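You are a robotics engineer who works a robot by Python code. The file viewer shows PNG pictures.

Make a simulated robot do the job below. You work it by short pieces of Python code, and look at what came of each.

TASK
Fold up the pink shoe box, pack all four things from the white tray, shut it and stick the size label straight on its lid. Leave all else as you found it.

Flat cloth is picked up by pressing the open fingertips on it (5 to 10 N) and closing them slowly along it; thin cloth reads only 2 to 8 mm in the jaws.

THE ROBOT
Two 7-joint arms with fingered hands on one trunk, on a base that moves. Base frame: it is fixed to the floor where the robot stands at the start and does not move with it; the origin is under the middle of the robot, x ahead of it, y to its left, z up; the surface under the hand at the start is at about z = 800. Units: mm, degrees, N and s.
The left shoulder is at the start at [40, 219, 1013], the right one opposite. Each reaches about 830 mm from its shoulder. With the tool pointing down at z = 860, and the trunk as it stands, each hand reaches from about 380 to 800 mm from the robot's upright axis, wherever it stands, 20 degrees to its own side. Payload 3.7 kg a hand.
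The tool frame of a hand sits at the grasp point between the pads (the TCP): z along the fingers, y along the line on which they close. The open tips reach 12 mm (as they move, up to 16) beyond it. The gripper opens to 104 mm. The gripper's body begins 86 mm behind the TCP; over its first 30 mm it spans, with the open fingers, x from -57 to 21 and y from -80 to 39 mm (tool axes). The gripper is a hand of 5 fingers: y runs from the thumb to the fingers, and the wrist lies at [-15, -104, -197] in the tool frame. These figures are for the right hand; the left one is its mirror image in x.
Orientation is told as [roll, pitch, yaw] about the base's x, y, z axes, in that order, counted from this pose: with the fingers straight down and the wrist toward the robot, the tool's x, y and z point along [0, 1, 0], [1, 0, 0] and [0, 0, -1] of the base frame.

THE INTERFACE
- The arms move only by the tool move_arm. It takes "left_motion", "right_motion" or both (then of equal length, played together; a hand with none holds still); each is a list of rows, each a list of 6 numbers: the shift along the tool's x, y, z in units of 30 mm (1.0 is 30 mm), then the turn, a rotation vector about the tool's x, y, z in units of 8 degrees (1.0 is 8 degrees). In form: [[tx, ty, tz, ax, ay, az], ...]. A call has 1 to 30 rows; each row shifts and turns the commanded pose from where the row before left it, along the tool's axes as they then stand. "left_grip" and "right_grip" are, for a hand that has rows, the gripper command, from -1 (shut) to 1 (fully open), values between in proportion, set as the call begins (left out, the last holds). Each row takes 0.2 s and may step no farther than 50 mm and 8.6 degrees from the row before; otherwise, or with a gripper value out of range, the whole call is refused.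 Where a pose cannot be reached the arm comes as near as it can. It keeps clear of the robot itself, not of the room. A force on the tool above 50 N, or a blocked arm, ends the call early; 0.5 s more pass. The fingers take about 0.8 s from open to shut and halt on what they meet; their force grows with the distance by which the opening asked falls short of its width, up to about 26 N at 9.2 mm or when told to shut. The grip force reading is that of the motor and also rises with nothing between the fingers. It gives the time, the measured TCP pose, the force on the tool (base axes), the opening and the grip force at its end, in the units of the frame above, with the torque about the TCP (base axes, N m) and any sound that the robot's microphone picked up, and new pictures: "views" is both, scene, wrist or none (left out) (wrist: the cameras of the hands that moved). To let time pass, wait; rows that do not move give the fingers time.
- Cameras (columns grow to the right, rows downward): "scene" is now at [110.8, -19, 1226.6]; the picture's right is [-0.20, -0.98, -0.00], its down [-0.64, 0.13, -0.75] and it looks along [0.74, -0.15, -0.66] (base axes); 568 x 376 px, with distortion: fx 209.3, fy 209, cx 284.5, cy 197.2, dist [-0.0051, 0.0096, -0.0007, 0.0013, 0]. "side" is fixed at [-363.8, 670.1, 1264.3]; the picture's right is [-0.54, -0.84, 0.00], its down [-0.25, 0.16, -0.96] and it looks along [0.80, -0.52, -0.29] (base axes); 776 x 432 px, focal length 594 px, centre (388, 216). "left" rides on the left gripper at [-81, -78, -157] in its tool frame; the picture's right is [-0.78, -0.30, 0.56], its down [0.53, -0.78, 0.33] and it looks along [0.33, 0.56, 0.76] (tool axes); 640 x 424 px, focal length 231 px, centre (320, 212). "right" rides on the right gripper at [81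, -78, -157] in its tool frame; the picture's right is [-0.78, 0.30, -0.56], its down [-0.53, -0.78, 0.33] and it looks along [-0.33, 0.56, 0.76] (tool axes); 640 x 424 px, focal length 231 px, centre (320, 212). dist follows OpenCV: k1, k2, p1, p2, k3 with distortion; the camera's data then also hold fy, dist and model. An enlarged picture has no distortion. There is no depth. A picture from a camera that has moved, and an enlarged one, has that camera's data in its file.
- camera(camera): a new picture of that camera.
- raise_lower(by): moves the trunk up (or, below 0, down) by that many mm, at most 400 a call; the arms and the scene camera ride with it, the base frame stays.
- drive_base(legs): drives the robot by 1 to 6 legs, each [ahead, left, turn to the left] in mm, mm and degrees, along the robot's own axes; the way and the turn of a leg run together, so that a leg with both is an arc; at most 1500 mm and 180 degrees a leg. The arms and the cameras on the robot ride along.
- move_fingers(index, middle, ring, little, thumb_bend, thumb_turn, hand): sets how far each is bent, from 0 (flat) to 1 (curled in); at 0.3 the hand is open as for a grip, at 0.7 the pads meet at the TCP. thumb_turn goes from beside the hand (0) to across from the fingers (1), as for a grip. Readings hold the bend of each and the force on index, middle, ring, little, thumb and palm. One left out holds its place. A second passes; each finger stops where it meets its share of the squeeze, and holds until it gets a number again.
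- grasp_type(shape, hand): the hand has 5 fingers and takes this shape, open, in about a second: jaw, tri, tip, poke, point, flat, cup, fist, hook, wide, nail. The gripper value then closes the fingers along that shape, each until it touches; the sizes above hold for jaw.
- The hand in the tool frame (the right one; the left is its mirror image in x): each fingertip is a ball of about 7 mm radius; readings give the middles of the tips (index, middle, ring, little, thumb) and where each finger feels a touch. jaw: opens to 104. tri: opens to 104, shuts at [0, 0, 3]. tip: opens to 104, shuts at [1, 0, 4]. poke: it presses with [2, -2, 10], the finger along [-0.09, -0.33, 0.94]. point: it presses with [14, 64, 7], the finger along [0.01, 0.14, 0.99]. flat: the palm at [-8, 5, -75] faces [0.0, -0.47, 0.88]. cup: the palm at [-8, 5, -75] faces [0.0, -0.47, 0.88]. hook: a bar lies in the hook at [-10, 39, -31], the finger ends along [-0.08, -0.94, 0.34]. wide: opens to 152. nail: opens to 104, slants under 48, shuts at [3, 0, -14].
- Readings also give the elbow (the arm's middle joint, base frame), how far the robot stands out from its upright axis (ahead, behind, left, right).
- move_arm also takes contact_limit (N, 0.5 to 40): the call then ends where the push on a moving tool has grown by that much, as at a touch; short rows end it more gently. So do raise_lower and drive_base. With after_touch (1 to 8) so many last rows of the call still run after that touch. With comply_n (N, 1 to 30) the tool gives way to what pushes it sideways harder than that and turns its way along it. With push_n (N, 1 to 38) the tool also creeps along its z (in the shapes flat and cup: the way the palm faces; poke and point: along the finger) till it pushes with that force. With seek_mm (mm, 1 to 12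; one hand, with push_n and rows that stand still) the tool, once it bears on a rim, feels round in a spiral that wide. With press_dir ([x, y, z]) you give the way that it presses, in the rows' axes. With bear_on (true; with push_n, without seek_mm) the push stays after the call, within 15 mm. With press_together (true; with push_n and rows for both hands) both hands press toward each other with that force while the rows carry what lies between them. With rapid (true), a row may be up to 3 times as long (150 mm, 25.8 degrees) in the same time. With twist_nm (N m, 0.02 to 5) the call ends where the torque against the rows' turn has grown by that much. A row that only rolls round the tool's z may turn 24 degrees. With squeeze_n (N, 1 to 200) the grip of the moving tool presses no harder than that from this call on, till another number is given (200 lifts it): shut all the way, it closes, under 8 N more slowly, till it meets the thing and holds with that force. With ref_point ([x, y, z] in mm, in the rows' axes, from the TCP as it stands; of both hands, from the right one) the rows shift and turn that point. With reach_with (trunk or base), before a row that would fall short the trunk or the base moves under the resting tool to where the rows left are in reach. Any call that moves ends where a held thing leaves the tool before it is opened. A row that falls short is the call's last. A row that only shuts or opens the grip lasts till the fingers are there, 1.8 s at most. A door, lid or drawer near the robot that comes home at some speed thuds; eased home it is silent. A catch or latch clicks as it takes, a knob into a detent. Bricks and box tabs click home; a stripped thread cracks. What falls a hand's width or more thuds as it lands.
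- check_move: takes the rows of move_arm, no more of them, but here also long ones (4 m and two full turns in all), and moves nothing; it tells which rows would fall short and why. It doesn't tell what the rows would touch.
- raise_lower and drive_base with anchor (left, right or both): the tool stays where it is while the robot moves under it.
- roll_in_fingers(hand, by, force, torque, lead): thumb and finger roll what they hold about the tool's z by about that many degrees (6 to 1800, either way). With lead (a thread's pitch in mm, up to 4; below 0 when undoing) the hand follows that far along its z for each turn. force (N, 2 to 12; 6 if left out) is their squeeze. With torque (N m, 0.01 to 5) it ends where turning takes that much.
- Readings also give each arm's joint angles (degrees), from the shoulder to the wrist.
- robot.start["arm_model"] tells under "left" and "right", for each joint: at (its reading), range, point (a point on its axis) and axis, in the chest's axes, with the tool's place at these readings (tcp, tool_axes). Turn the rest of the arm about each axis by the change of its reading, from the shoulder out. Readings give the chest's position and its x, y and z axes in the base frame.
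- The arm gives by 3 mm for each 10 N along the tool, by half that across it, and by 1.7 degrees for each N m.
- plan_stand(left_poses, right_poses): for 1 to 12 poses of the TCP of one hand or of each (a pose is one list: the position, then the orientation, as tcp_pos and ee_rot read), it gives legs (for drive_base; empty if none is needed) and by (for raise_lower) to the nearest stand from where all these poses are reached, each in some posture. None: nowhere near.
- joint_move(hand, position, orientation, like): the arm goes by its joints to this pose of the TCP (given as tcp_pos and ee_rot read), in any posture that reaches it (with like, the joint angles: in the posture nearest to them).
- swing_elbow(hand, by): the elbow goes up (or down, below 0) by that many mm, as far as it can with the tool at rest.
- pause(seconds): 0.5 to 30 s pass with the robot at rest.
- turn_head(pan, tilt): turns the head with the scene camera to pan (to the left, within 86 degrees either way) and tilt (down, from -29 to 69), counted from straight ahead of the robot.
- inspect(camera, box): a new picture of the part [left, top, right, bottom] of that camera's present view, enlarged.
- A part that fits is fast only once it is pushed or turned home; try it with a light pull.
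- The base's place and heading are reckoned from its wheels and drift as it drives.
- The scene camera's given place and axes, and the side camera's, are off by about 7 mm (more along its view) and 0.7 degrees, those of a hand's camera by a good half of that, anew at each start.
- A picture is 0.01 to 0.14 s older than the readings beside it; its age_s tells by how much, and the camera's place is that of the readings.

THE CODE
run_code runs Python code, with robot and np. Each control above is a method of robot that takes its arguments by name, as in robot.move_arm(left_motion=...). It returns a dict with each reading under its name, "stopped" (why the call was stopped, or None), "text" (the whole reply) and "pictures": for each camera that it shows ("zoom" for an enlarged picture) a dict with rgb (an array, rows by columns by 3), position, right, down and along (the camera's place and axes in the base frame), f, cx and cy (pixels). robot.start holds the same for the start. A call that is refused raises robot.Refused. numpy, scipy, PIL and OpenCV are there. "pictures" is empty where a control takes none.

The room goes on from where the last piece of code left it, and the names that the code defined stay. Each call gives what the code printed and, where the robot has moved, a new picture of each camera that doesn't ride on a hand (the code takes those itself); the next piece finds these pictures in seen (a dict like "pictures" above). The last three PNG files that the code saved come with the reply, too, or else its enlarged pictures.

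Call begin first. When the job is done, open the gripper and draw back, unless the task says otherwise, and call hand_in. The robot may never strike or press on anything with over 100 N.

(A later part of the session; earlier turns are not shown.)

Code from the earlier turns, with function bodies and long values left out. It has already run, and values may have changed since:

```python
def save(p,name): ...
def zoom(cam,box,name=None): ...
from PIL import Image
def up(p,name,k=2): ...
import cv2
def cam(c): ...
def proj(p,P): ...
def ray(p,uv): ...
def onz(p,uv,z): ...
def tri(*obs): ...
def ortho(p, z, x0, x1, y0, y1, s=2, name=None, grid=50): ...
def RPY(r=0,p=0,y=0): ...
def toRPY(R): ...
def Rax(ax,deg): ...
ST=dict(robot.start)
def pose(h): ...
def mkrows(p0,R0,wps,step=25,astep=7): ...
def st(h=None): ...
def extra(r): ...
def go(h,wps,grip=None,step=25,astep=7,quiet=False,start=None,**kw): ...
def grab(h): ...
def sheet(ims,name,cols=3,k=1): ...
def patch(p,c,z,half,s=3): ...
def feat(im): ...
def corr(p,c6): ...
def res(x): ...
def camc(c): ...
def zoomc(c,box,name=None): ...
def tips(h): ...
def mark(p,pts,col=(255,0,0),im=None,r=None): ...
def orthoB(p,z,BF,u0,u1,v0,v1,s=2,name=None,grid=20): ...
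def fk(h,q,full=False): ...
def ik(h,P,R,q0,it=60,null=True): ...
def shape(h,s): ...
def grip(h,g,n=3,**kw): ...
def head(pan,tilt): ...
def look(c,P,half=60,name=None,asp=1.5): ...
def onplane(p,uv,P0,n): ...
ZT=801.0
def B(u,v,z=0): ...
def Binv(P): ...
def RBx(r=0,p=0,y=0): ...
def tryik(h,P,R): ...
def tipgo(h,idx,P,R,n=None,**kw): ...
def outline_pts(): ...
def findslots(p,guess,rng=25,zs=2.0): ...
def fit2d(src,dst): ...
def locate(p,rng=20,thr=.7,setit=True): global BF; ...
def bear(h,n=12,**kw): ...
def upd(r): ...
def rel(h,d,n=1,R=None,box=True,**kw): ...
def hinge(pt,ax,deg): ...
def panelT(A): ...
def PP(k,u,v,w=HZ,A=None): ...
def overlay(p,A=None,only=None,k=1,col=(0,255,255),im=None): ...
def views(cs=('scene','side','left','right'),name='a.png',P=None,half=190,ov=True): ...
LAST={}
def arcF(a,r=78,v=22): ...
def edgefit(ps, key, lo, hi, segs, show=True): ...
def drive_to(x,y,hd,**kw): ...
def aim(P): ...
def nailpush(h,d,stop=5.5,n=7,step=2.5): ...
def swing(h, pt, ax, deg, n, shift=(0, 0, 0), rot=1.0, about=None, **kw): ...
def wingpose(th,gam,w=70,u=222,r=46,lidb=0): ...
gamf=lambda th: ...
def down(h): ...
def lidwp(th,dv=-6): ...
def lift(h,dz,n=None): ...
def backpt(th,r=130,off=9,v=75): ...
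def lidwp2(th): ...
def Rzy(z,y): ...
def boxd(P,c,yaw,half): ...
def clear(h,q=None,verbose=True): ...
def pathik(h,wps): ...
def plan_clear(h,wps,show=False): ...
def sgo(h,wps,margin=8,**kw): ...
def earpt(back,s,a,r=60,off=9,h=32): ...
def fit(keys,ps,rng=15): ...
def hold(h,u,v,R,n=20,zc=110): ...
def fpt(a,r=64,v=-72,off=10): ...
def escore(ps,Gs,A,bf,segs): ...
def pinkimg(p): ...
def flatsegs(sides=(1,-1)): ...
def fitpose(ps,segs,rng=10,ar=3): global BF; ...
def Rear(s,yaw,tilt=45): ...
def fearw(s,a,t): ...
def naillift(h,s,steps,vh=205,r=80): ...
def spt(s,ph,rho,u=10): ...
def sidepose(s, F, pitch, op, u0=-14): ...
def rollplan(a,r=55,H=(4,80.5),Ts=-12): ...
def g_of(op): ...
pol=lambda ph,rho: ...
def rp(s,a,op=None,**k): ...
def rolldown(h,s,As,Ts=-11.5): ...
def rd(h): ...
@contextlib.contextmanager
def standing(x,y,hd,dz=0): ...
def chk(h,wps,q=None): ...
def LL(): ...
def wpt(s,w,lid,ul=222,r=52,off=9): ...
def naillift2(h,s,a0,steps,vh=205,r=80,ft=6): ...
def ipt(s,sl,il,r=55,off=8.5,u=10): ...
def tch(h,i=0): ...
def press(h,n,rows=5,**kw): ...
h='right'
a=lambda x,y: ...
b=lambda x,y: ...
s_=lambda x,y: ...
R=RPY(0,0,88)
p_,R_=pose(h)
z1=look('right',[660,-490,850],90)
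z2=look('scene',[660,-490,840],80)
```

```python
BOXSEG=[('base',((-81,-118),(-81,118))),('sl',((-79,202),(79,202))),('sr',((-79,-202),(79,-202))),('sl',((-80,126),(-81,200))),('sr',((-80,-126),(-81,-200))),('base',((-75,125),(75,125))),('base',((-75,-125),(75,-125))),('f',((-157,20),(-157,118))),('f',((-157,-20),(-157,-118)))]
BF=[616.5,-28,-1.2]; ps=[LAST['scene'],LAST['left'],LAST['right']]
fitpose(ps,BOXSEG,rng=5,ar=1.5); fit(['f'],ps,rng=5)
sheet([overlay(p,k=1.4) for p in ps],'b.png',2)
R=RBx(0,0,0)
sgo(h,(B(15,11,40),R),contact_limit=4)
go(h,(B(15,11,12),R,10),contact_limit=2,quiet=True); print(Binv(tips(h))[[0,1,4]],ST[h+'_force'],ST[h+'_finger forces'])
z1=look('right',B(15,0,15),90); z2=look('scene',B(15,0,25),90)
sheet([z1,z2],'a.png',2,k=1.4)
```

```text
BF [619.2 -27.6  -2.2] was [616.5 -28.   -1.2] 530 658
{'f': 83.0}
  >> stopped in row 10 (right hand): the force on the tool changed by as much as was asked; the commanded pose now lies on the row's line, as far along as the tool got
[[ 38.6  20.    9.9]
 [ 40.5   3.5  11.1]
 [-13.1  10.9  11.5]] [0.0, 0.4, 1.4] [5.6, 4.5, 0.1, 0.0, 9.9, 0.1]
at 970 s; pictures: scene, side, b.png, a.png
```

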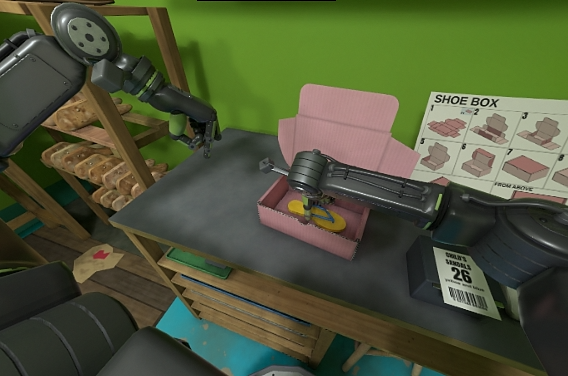

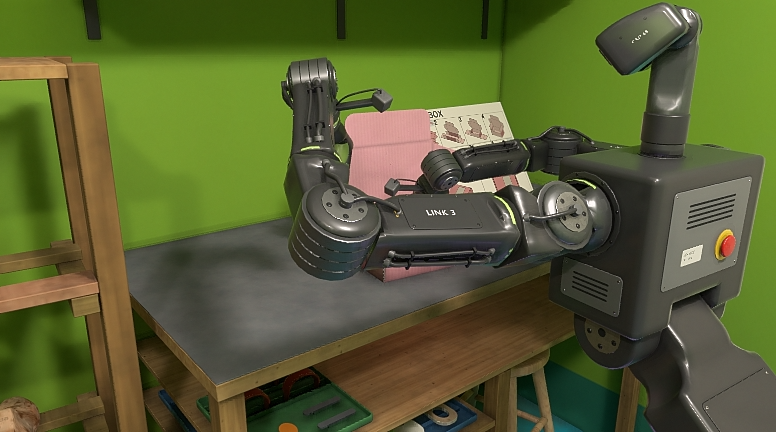

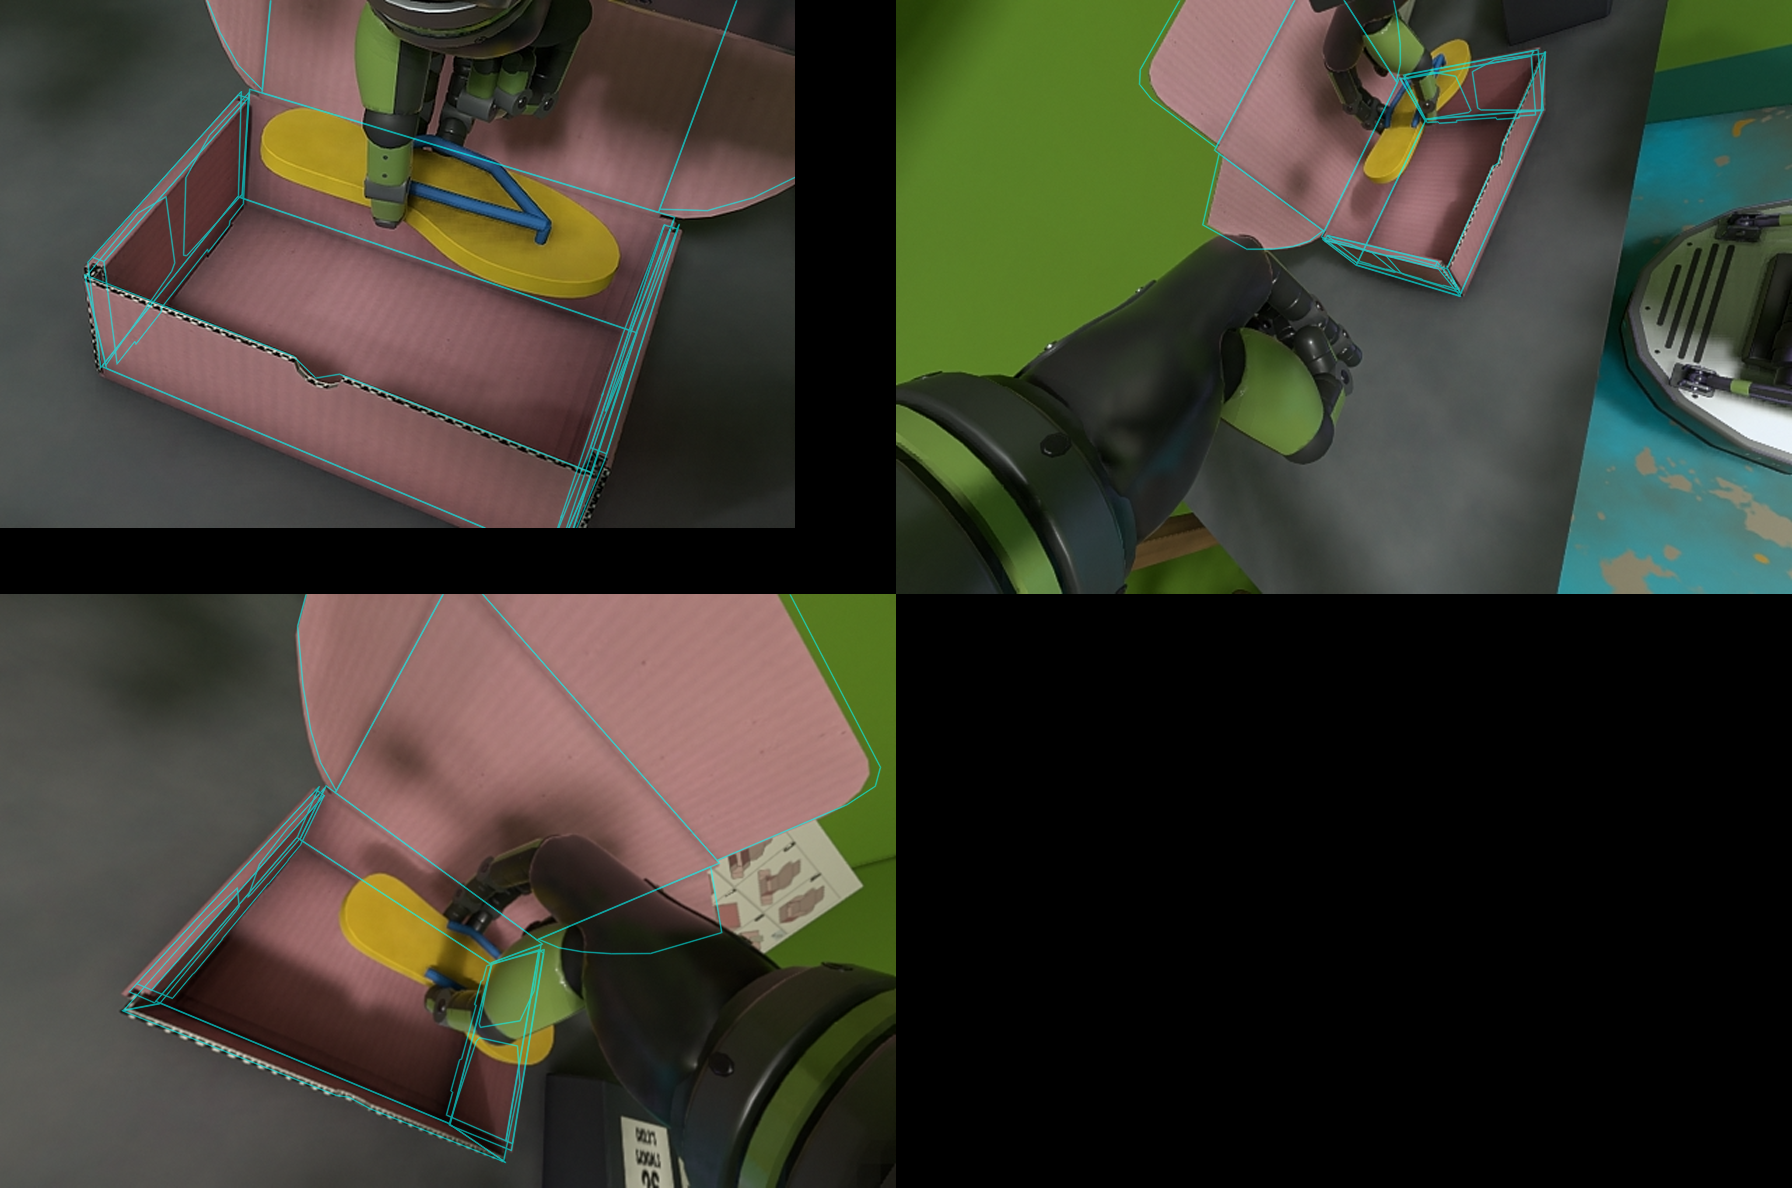

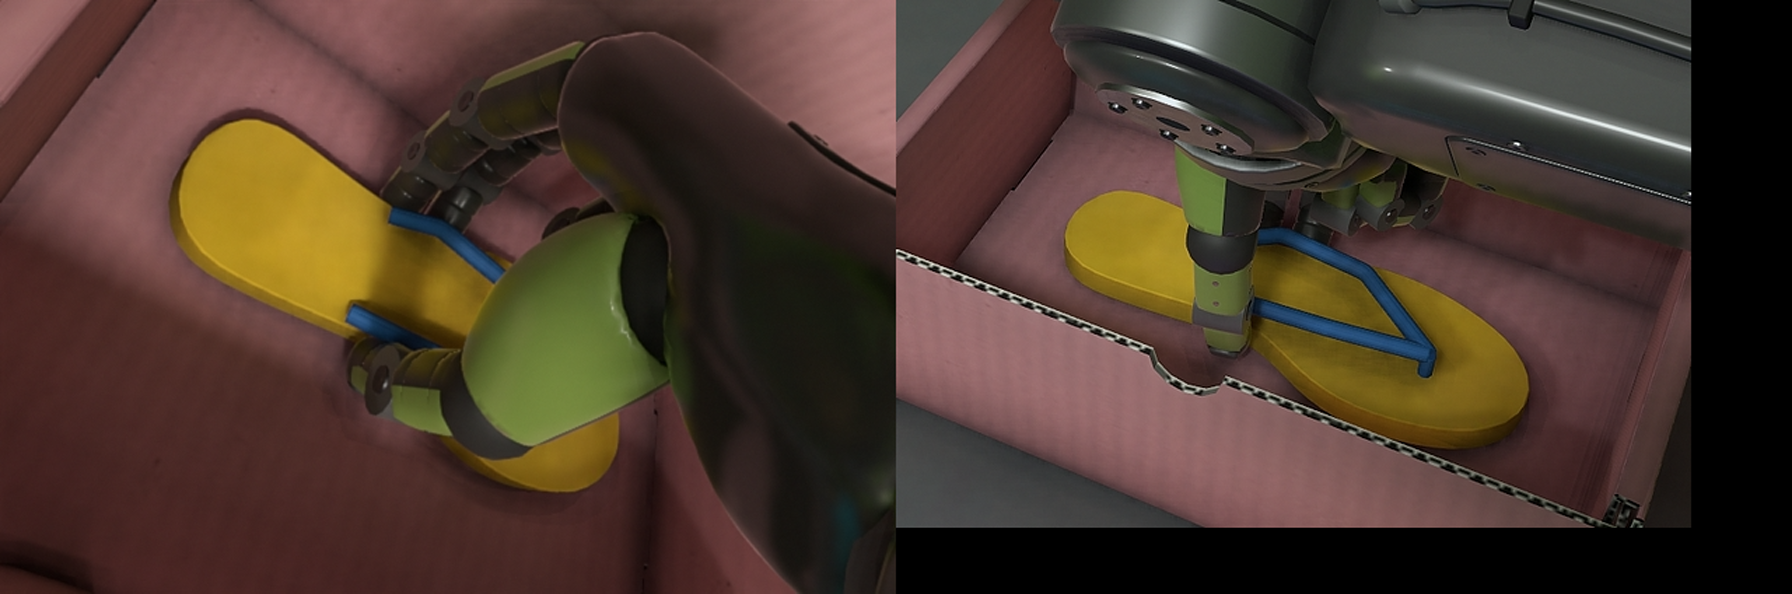

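```python
grip(h,g_of(52),3,squeeze_n=200)
go(h,(B(14,11,70),R,4),quiet=True)
R2=RBx(0,-12,0)
sgo(h,(B(-25,4,60),R2),grip=g_of(2)); grip(h,g_of(2),2)
p=look('right',B(15,0,15),110)
Image.fromarray(orthoB(p,ZT+14,BF,-90,90,-130,130,4)).save('a.png'); print(Binv(tips(h)))
```

```text
[[-17.   13.5  58.7]
 [-16.   -3.2  57.5]
 [-44.3 -20.8 113.3]
 [-46.  -32.9 120. ]
 [-36.4   4.4  55.7]]
at 975 s; pictures: scene, side, a.png
```

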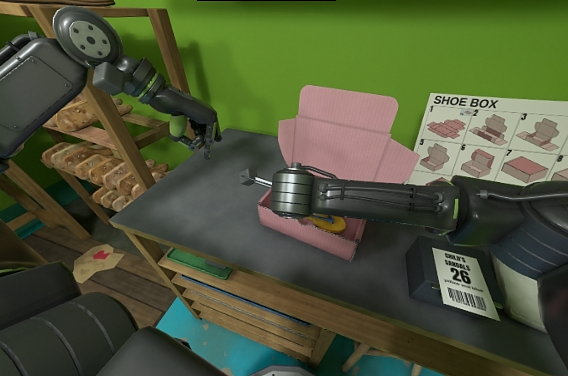

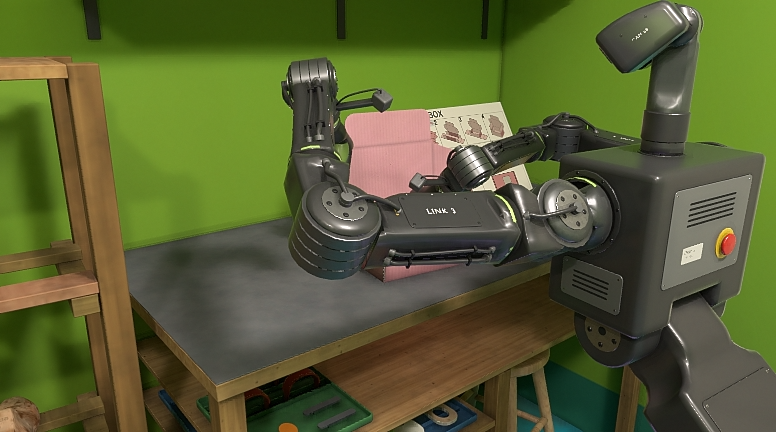

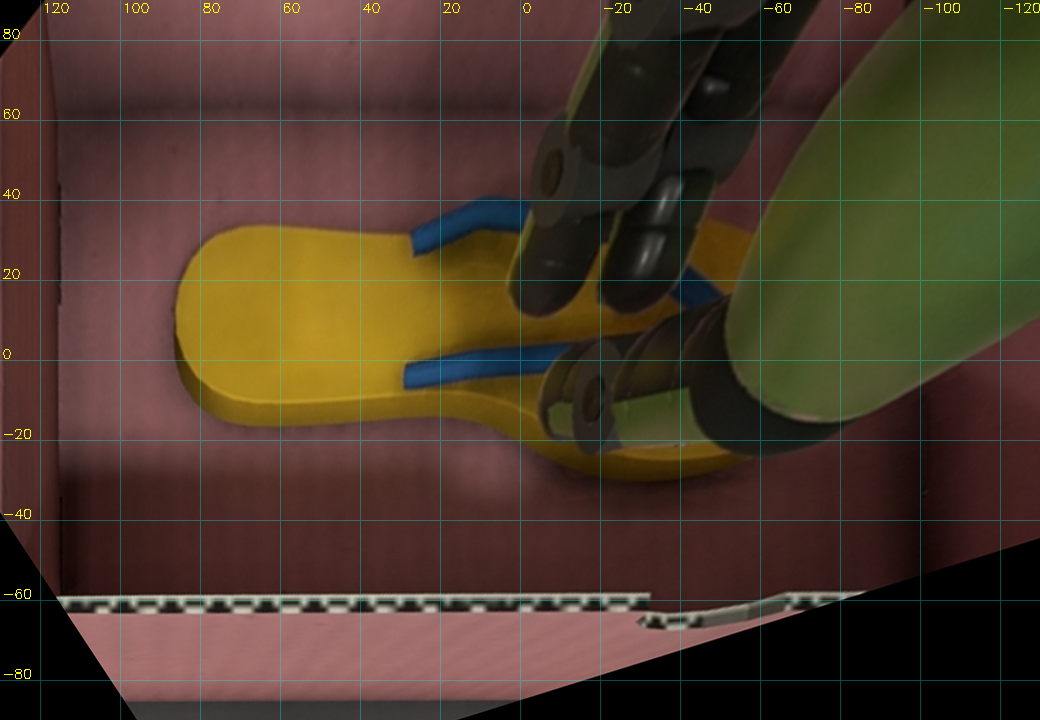

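```python
R2=RBx(0,0,85)
sgo(h,[(B(-25,4,120),RBx(0,0,0)),(B(-34,-1,120),R2)]); grip(h,g_of(58),2)
sgo(h,(B(-34,-1,40),R2),contact_limit=3)
go(h,(B(-34,-1,16),R2,8),contact_limit=2,quiet=True); print(Binv(tips(h))[[0,1,4]],ST[h+'_force'],ST[h+'_finger forces'])
go(h,(B(4,-1,16),R2,10),contact_limit=3,quiet=True); print(Binv(tips(h))[[0,1,4]],ST[h+'_force'],ST[h+'_finger forces'])
sgo(h,[(B(-6,-1,17),R2),(B(-10,-40,130),R2)])
p=look('right',B(15,0,15),120); z2=look('scene',B(15,0,25),110)
sheet([orthoB(p,ZT+14,BF,-90,90,-130,130,3.4),cv2.resize(z2['rgb'],None,fx=1.5,fy=1.5)],'a.png',2)
```

```text
[[-40.   37.4  12.4]
 [-23.9  35.4  12.4]
 [-38.9 -36.3  13.5]] [0.2, -0.8, 0.3] [0.0, 0.1, 0.1, 0.0, 0.1, 0.1]
[[ -0.   33.   12.9]
 [ 16.1  31.   13. ]
 [  0.7 -40.6  14.4]] [0.0, 0.5, 0.9] [0.0, 0.2, 0.0, 0.0, 0.2, 0.1]
at 990 s; pictures: scene, side, a.png
```

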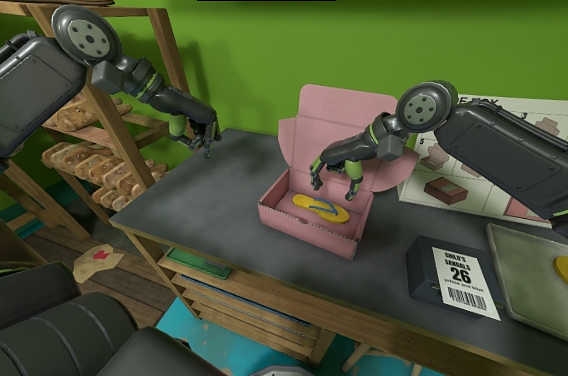

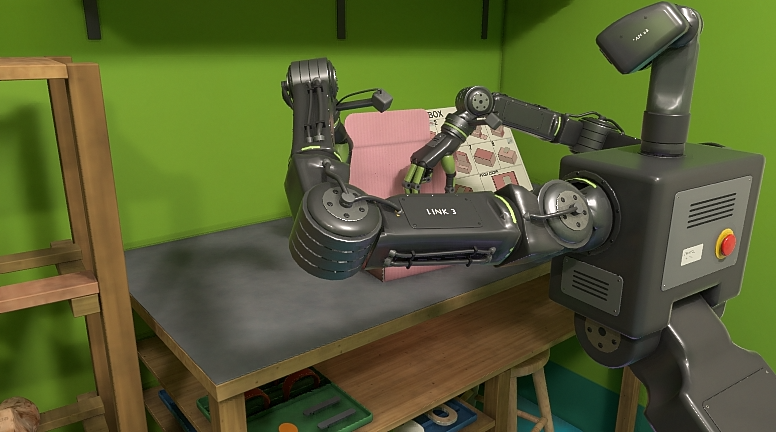

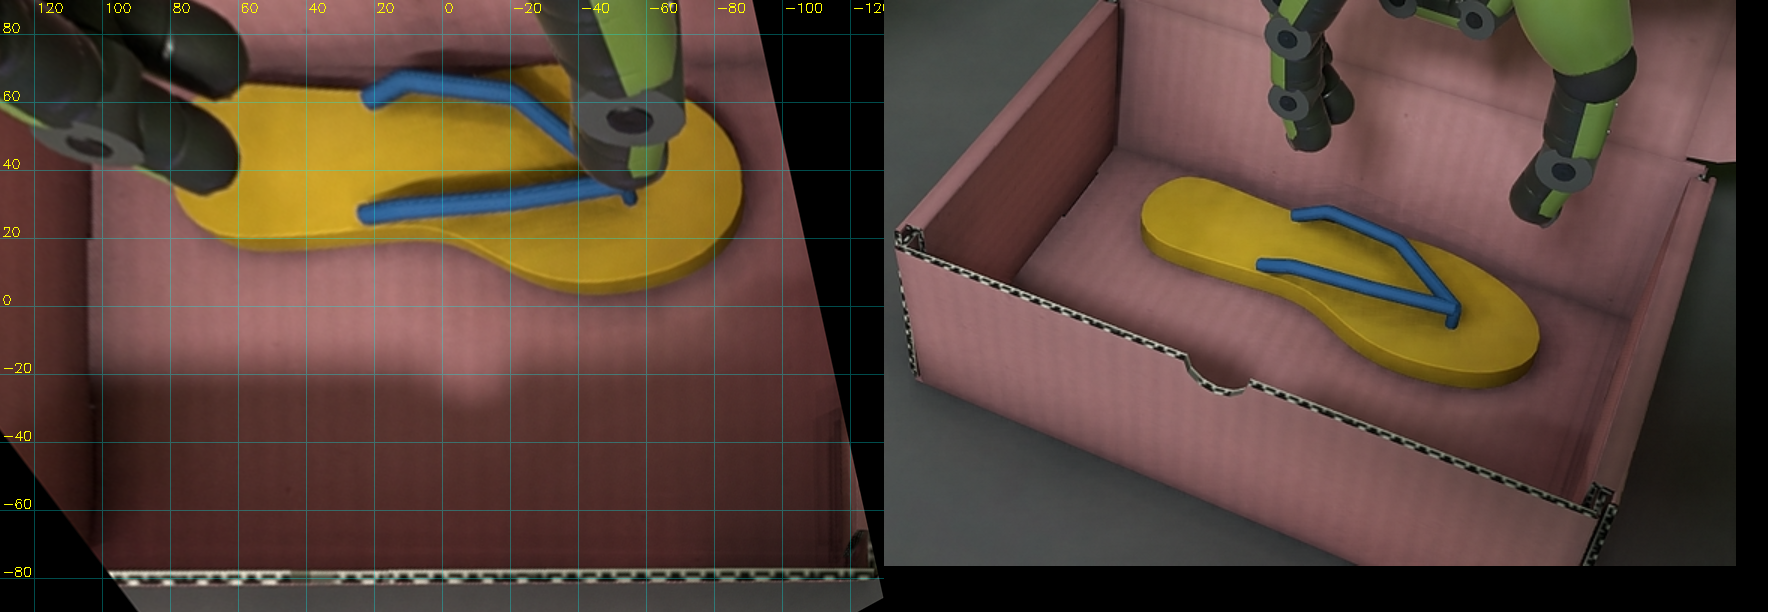

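```python
R=RPY(0,0,88)
sgo(h,[(np.array([570,-300,960.]),RPY(0,0,85)),(np.array([650,-582,930.]),R),(np.array([655,-582,850.]),R)],grip=g_of(58)); clear(h); st(h)
aim([660,-582,815])
z1=look('right',[660,-582,815],90)
o=ortho(z1,814,570,770,-660,-500,4,grid=20)
T_=tips(h)[[0,1,4]].copy(); T_[:,2]=812; print(tips(h)[[0,1,4]])
sheet([cv2.resize(mark(z1,T_,r=7),None,fx=1.6,fy=1.6),o],'a.png',2)
```

```text
right clear [(51, 'fore', 'rwall'), (58, 'wrist', 'rwall'), (112, 'wrist', 'table')] elbow [ 385. -624.  998.]
R [ 655.2 -581.4  849.9] [ 0.1  0.1 88. ] F [-0.4  0.6 -0.3] op 58.2 ff [0.1 0.1 0.  0.  0.1 0. ] J [  81   53  -62   48  110 -103  -88]
[[ 648.6 -544.8  845.9]
 [ 664.7 -546.   845.8]
 [ 653.4 -618.4  847.3]]
at 998 s; pictures: scene, side
```

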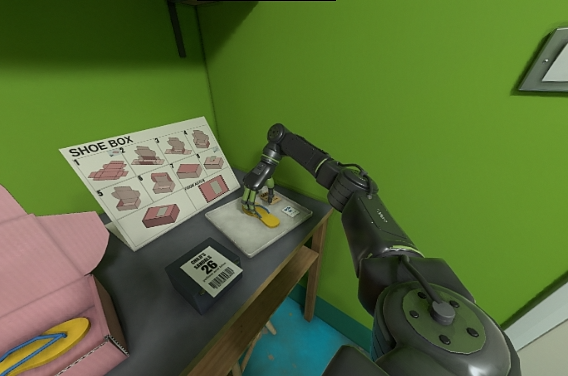

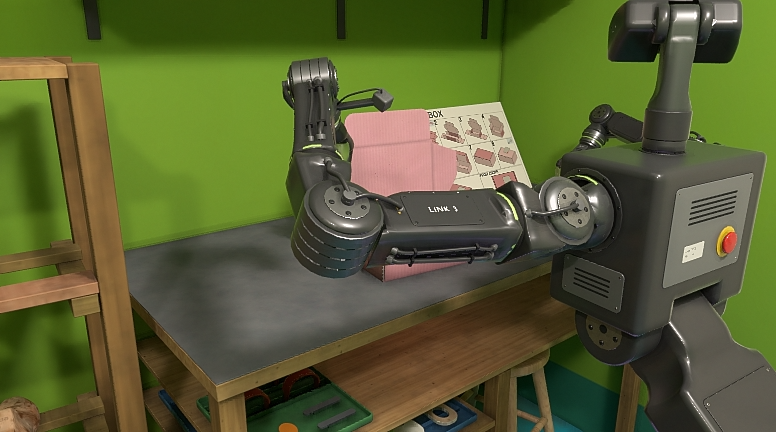

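```python
sheet([cv2.resize(mark(z1,T_,r=7),None,fx=1.4,fy=1.4),o],'a.png',2)
```

```text
at 998 s; pictures: a.png
```

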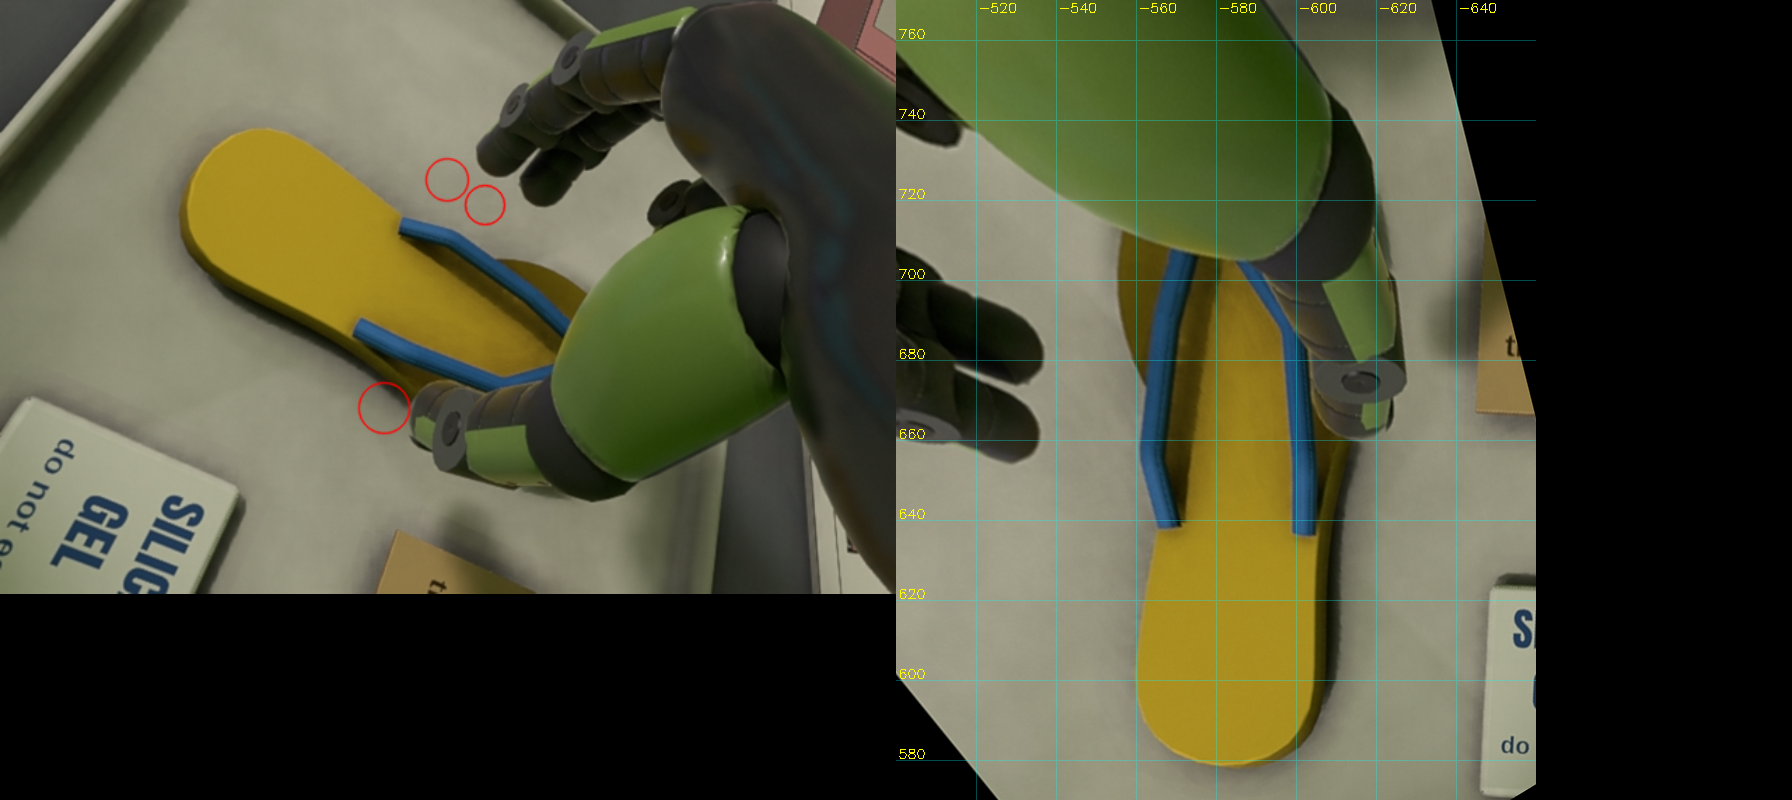

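```python
go(h,[(np.array([653,-585.5,832.]),R,2),(np.array([653,-585.5,815.5]),R,7)],contact_limit=2.5,quiet=True); print(tips(h)[[0,1,4]],ST[h+'_force'],ST[h+'_finger forces'])
assert tips(h)[0][2]<815
grip(h,-1,5,squeeze_n=10); print(tips(h)[[0,1,4]],ST[h+'_opening'],ST[h+'_force'],ST[h+'_finger forces'])
p_,R_=pose(h); go(h,(p_+[0,0,40],R,5),quiet=True); print(ST[h+'_opening'],ST[h+'_force'],ST[h+'_finger forces'])
assert ST[h+'_opening']>30
sgo(h,[(np.array([635,-570,950.]),R),(np.array([570,-300,950.]),RPY(0,0,40)),(B(-24,11,130),RBx(0,0,0))],step=20,astep=5); st(h)
aim(B(0,0,50))
p=look('right',B(-10,0,60),130); z2=look('scene',B(0,0,60),110); zt=pose(h)[0][2]-3
sheet([orthoB(p,zt,BF,-90,90,-130,130,3.4),cv2.resize(z2['rgb'],None,fx=1.5,fy=1.5)],'a.png',2)
```

```text
[[ 647.2 -548.4  811.2]
 [ 663.3 -549.6  811.1]
 [ 652.  -622.   812.6]] [0.4, -0.1, 1.3] [0.0, 0.7, 0.1, 0.1, 0.1, 0.1]
[[ 646.9 -562.1  812.4]
 [ 664.2 -561.2  814.1]
 [ 653.3 -614.3  813.7]] 38.2 [-0.2, -0.5, 2.6] [5.2, 4.9, 0.0, 0.0, 12.1, 0.0]
37.6 [-0.1, 0.0, -0.5] [5.0, 4.5, 0.0, 0.1, 9.4, 0.1]
R [592.4 -18.6 930.8] [ 0.2  0.  -1.8] F [ 0.3 -0.9 -0.5] op 37.6 ff [5.  4.9 0.  0.1 9.6 0. ] J [106  -7 -85  84  69 -96  91]
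   err [3.2 2.9 0.2] 0.4
R [592.4 -18.6 930.8] [ 0.2  0.  -1.8] F [ 0.3 -0.9 -0.5] op 37.6 ff [5.  4.9 0.  0.1 9.6 0. ] J [106  -7 -85  84  69 -96  91]
at 1014 s; pictures: scene, side, a.png
```

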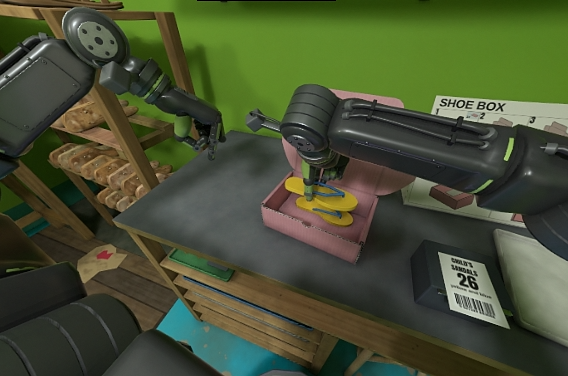

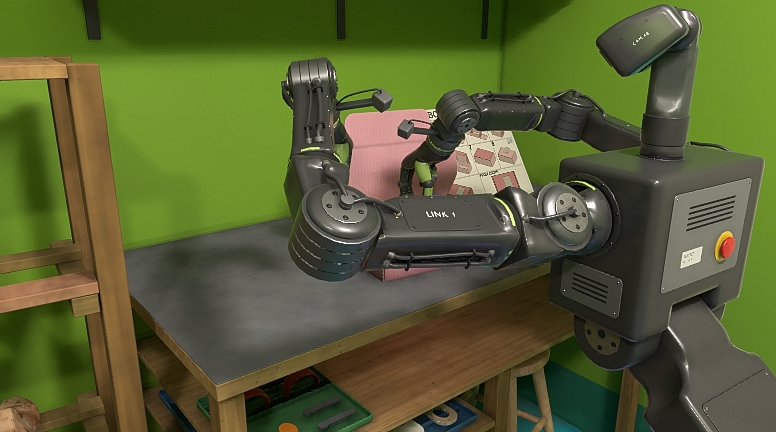

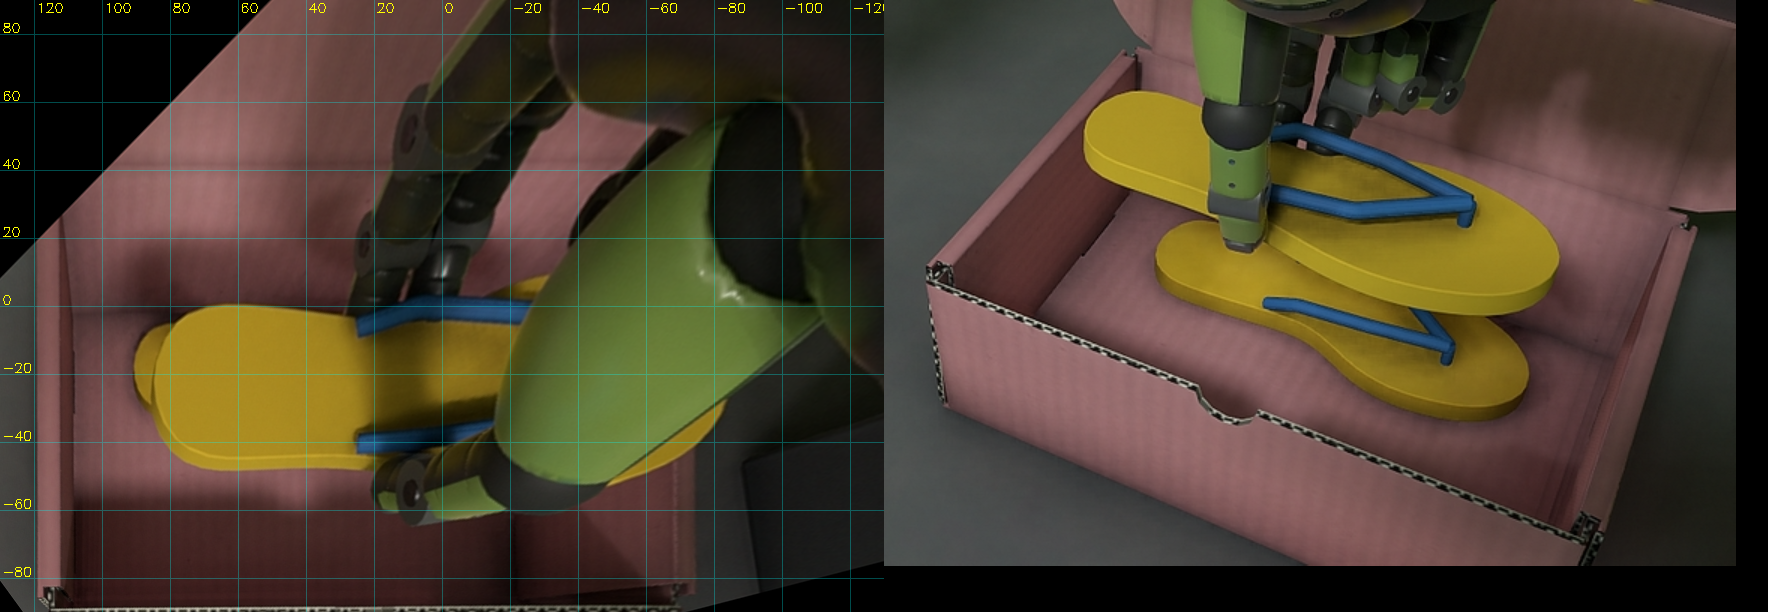

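```python
R=RBx(0,0,0)
r=sgo(h,(B(-30,11,45),R),contact_limit=2.5); print(Binv(tips(h))[[0,1,4]],ST[h+'_force'],ST[h+'_finger forces'])
if not r['stopped']:
    go(h,(B(-30,11,13),R,12),contact_limit=2,quiet=True); print(Binv(tips(h))[[0,1,4]],ST[h+'_force'],ST[h+'_finger forces'])
z1=look('right',B(-10,0,15),100); z2=look('left',B(-10,0,25),100)
sheet([z1,z2],'a.png',2,k=1.4)
```

```text
[[ -4.8  19.6  40. ]
 [ -4.4   2.5  40.1]
 [-57.9  10.1  41. ]] [0.0, -0.9, -0.3] [5.0, 4.8, 0.0, 0.1, 9.6, 0.0]
[[ -4.2  22.7  10.2]
 [ -3.9   5.6  10.3]
 [-57.3  13.2  11.2]] [-0.2, 0.4, -0.7] [4.9, 4.9, 0.0, 0.0, 9.6, 0.0]
at 1021 s; pictures: scene, side, a.png
```

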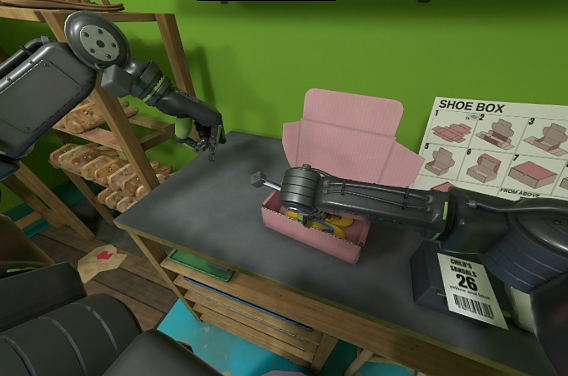

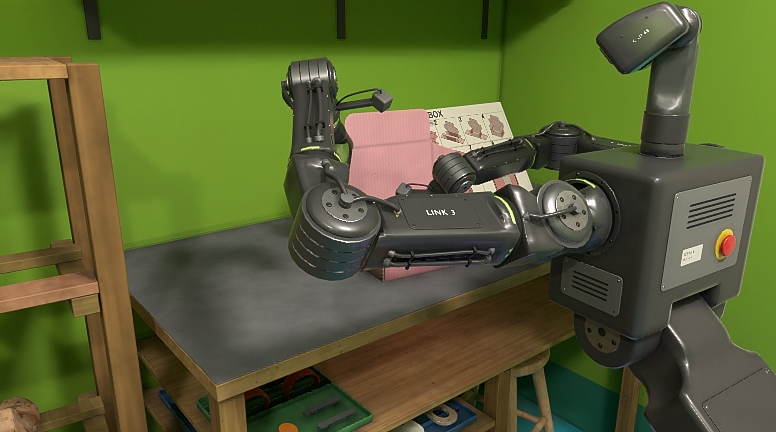

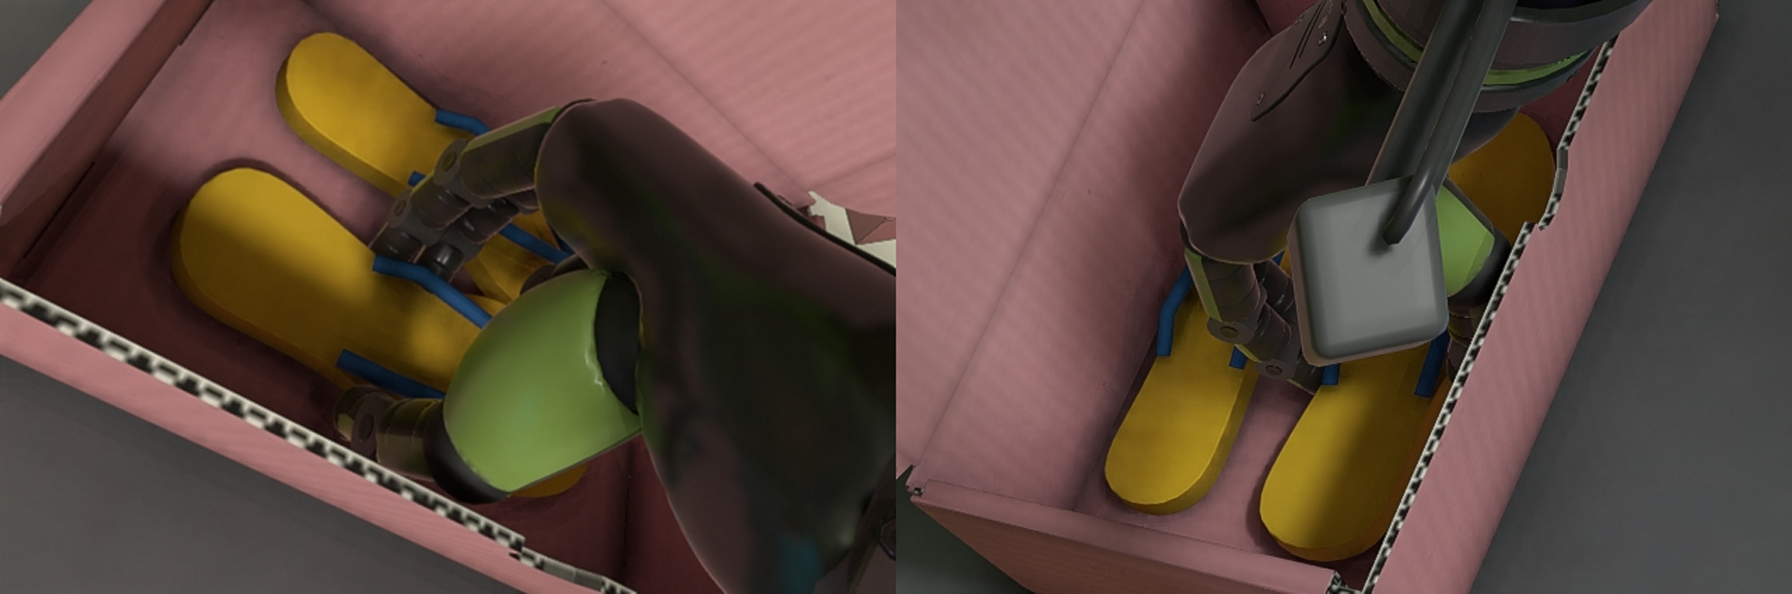

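```python
go(h,(B(-25,11,13.3),R,4),contact_limit=2,quiet=True); print(Binv(tips(h))[[0,1,4]],ST[h+'_force'])
grip(h,g_of(50),3,squeeze_n=200); print(ST[h+'_finger forces'])
go(h,[(B(-25,11,50),R,5),(B(-15,11,130),R)],quiet=True)
sgo(h,(B(-40,-110,150),RBx(0,0,30)))
p=look('right',B(-10,0,15),130); z2=look('scene',B(0,0,30),110)
sheet([orthoB(p,ZT+14,BF,-90,90,-130,130,3.4),cv2.resize(z2['rgb'],None,fx=1.5,fy=1.5)],'a.png',2)
```

```text
>> stopped in row 3 (right hand): the force on the tool changed by as much as was asked; the commanded pose now lies on the row's line, as far along as the tool got
[[ -3.3  22.3   9.8]
 [ -2.4   5.6   9. ]
 [-55.8  13.2   9.9]] [-0.1, -0.7, 0.3]
[0.0, 0.2, 0.0, 0.0, 0.0, 0.0]
at 1028 s; pictures: scene, side, a.png
```

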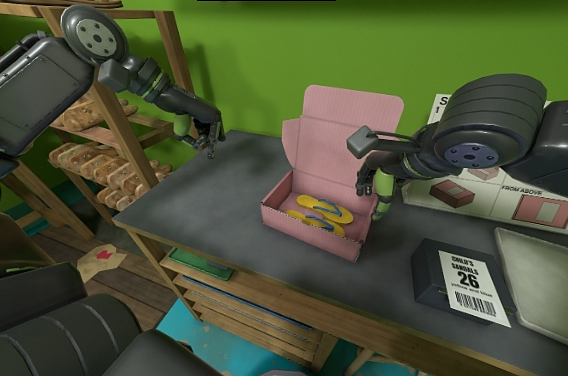

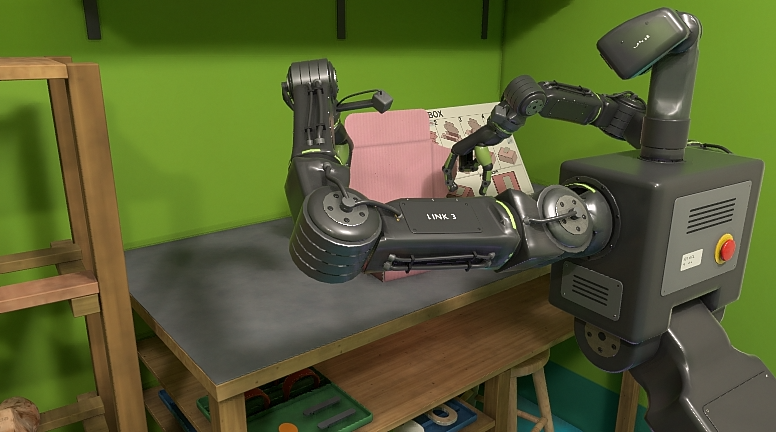

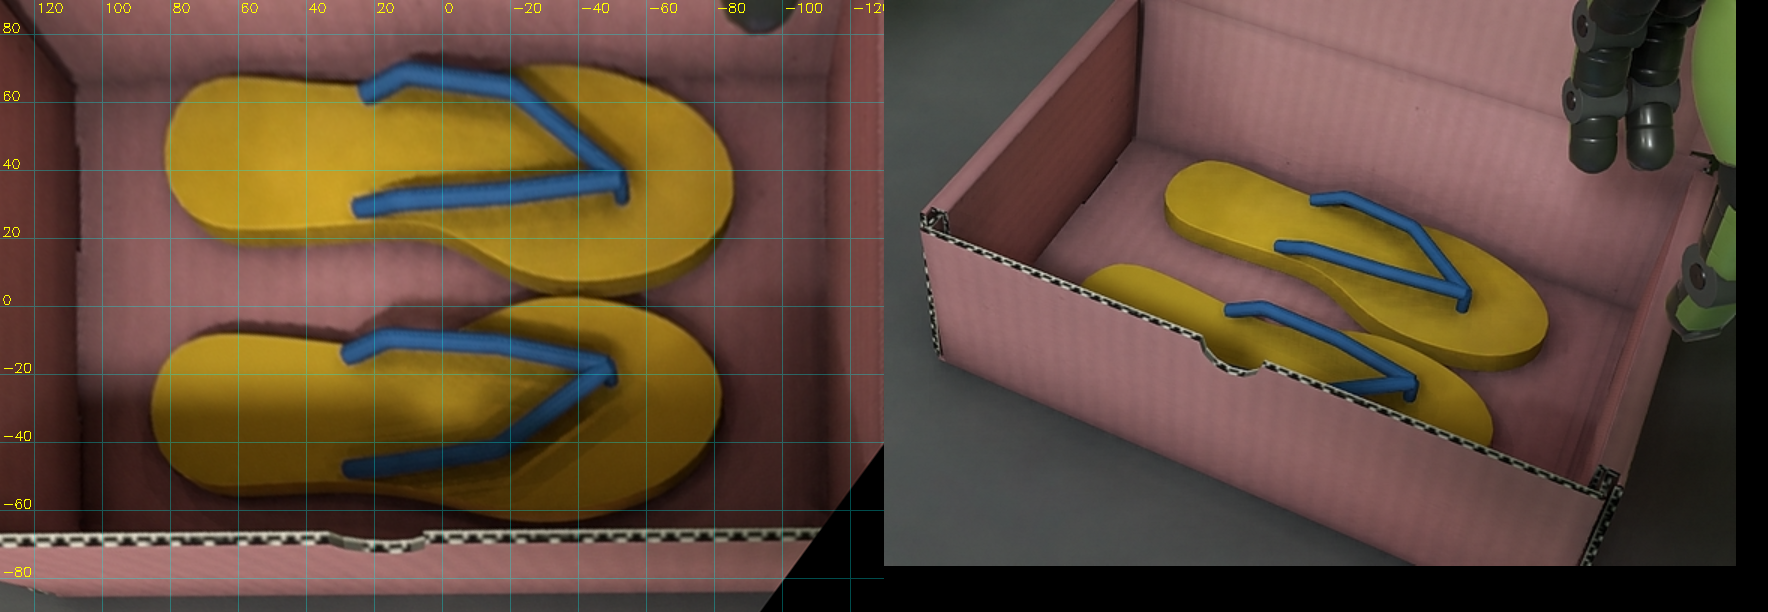

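```python
shape(h,'poke'); upd(robot.pause(seconds=.6)); tr=np.array(ST[h+'_fingertips'][0]); print(tr)
R=RBx(0,-5,50)
sgo(h,[(B(5,2,110)-R@tr,R),(B(5,2,40)-R@tr,R)])
go(h,(B(5,2,13)-R@tr,R,8),contact_limit=2,quiet=True); print(Binv(tips(h))[0],ST[h+'_finger forces'])
go(h,(B(20,2,13)-R@tr,R,8),contact_limit=2.5,quiet=True); print(Binv(tips(h))[0],ST[h+'_finger forces'])
sgo(h,[(B(10,2,16)-R@tr,R),(B(8,0,50)-R@tr,R),(B(-27,-4,50)-R@tr,R)])
go(h,(B(-27,-4,23.5)-R@tr,R,8),contact_limit=2,quiet=True); print(Binv(tips(h))[0],ST[h+'_finger forces'])
go(h,(B(-10,-4,23.5)-R@tr,R,8),contact_limit=2.5,quiet=True); print(Binv(tips(h))[0],ST[h+'_finger forces'])
sgo(h,[(B(-18,-4,26)-R@tr,R),(B(-18,-4,120)-R@tr,R),(B(-40,-110,150),RBx(0,0,30))])
p=look('right',B(-10,0,15),130); z2=look('scene',B(0,0,30),110)
sheet([orthoB(p,ZT+14,BF,-90,90,-130,130,3.4),cv2.resize(overlay(z2),None,fx=1.5,fy=1.5)],'a.png',2)
```

```text
[1.5 1.4 2.5]
[ 6.3  2.2 13. ] [0.0, 0.0, 0.0, 0.0, 0.1, 0.0]
[19.3  3.4 13.1] [0.0, 0.1, 0.1, 0.0, 0.0, 0.1]
[-26.5  -5.1  23.7] [0.0, 0.0, 0.0, 0.0, 0.0, 0.0]
[-10.9  -5.8  21.6] [0.8, 0.0, 0.0, 0.0, 0.0, 0.1]
at 1044 s; pictures: scene, side, a.png
```

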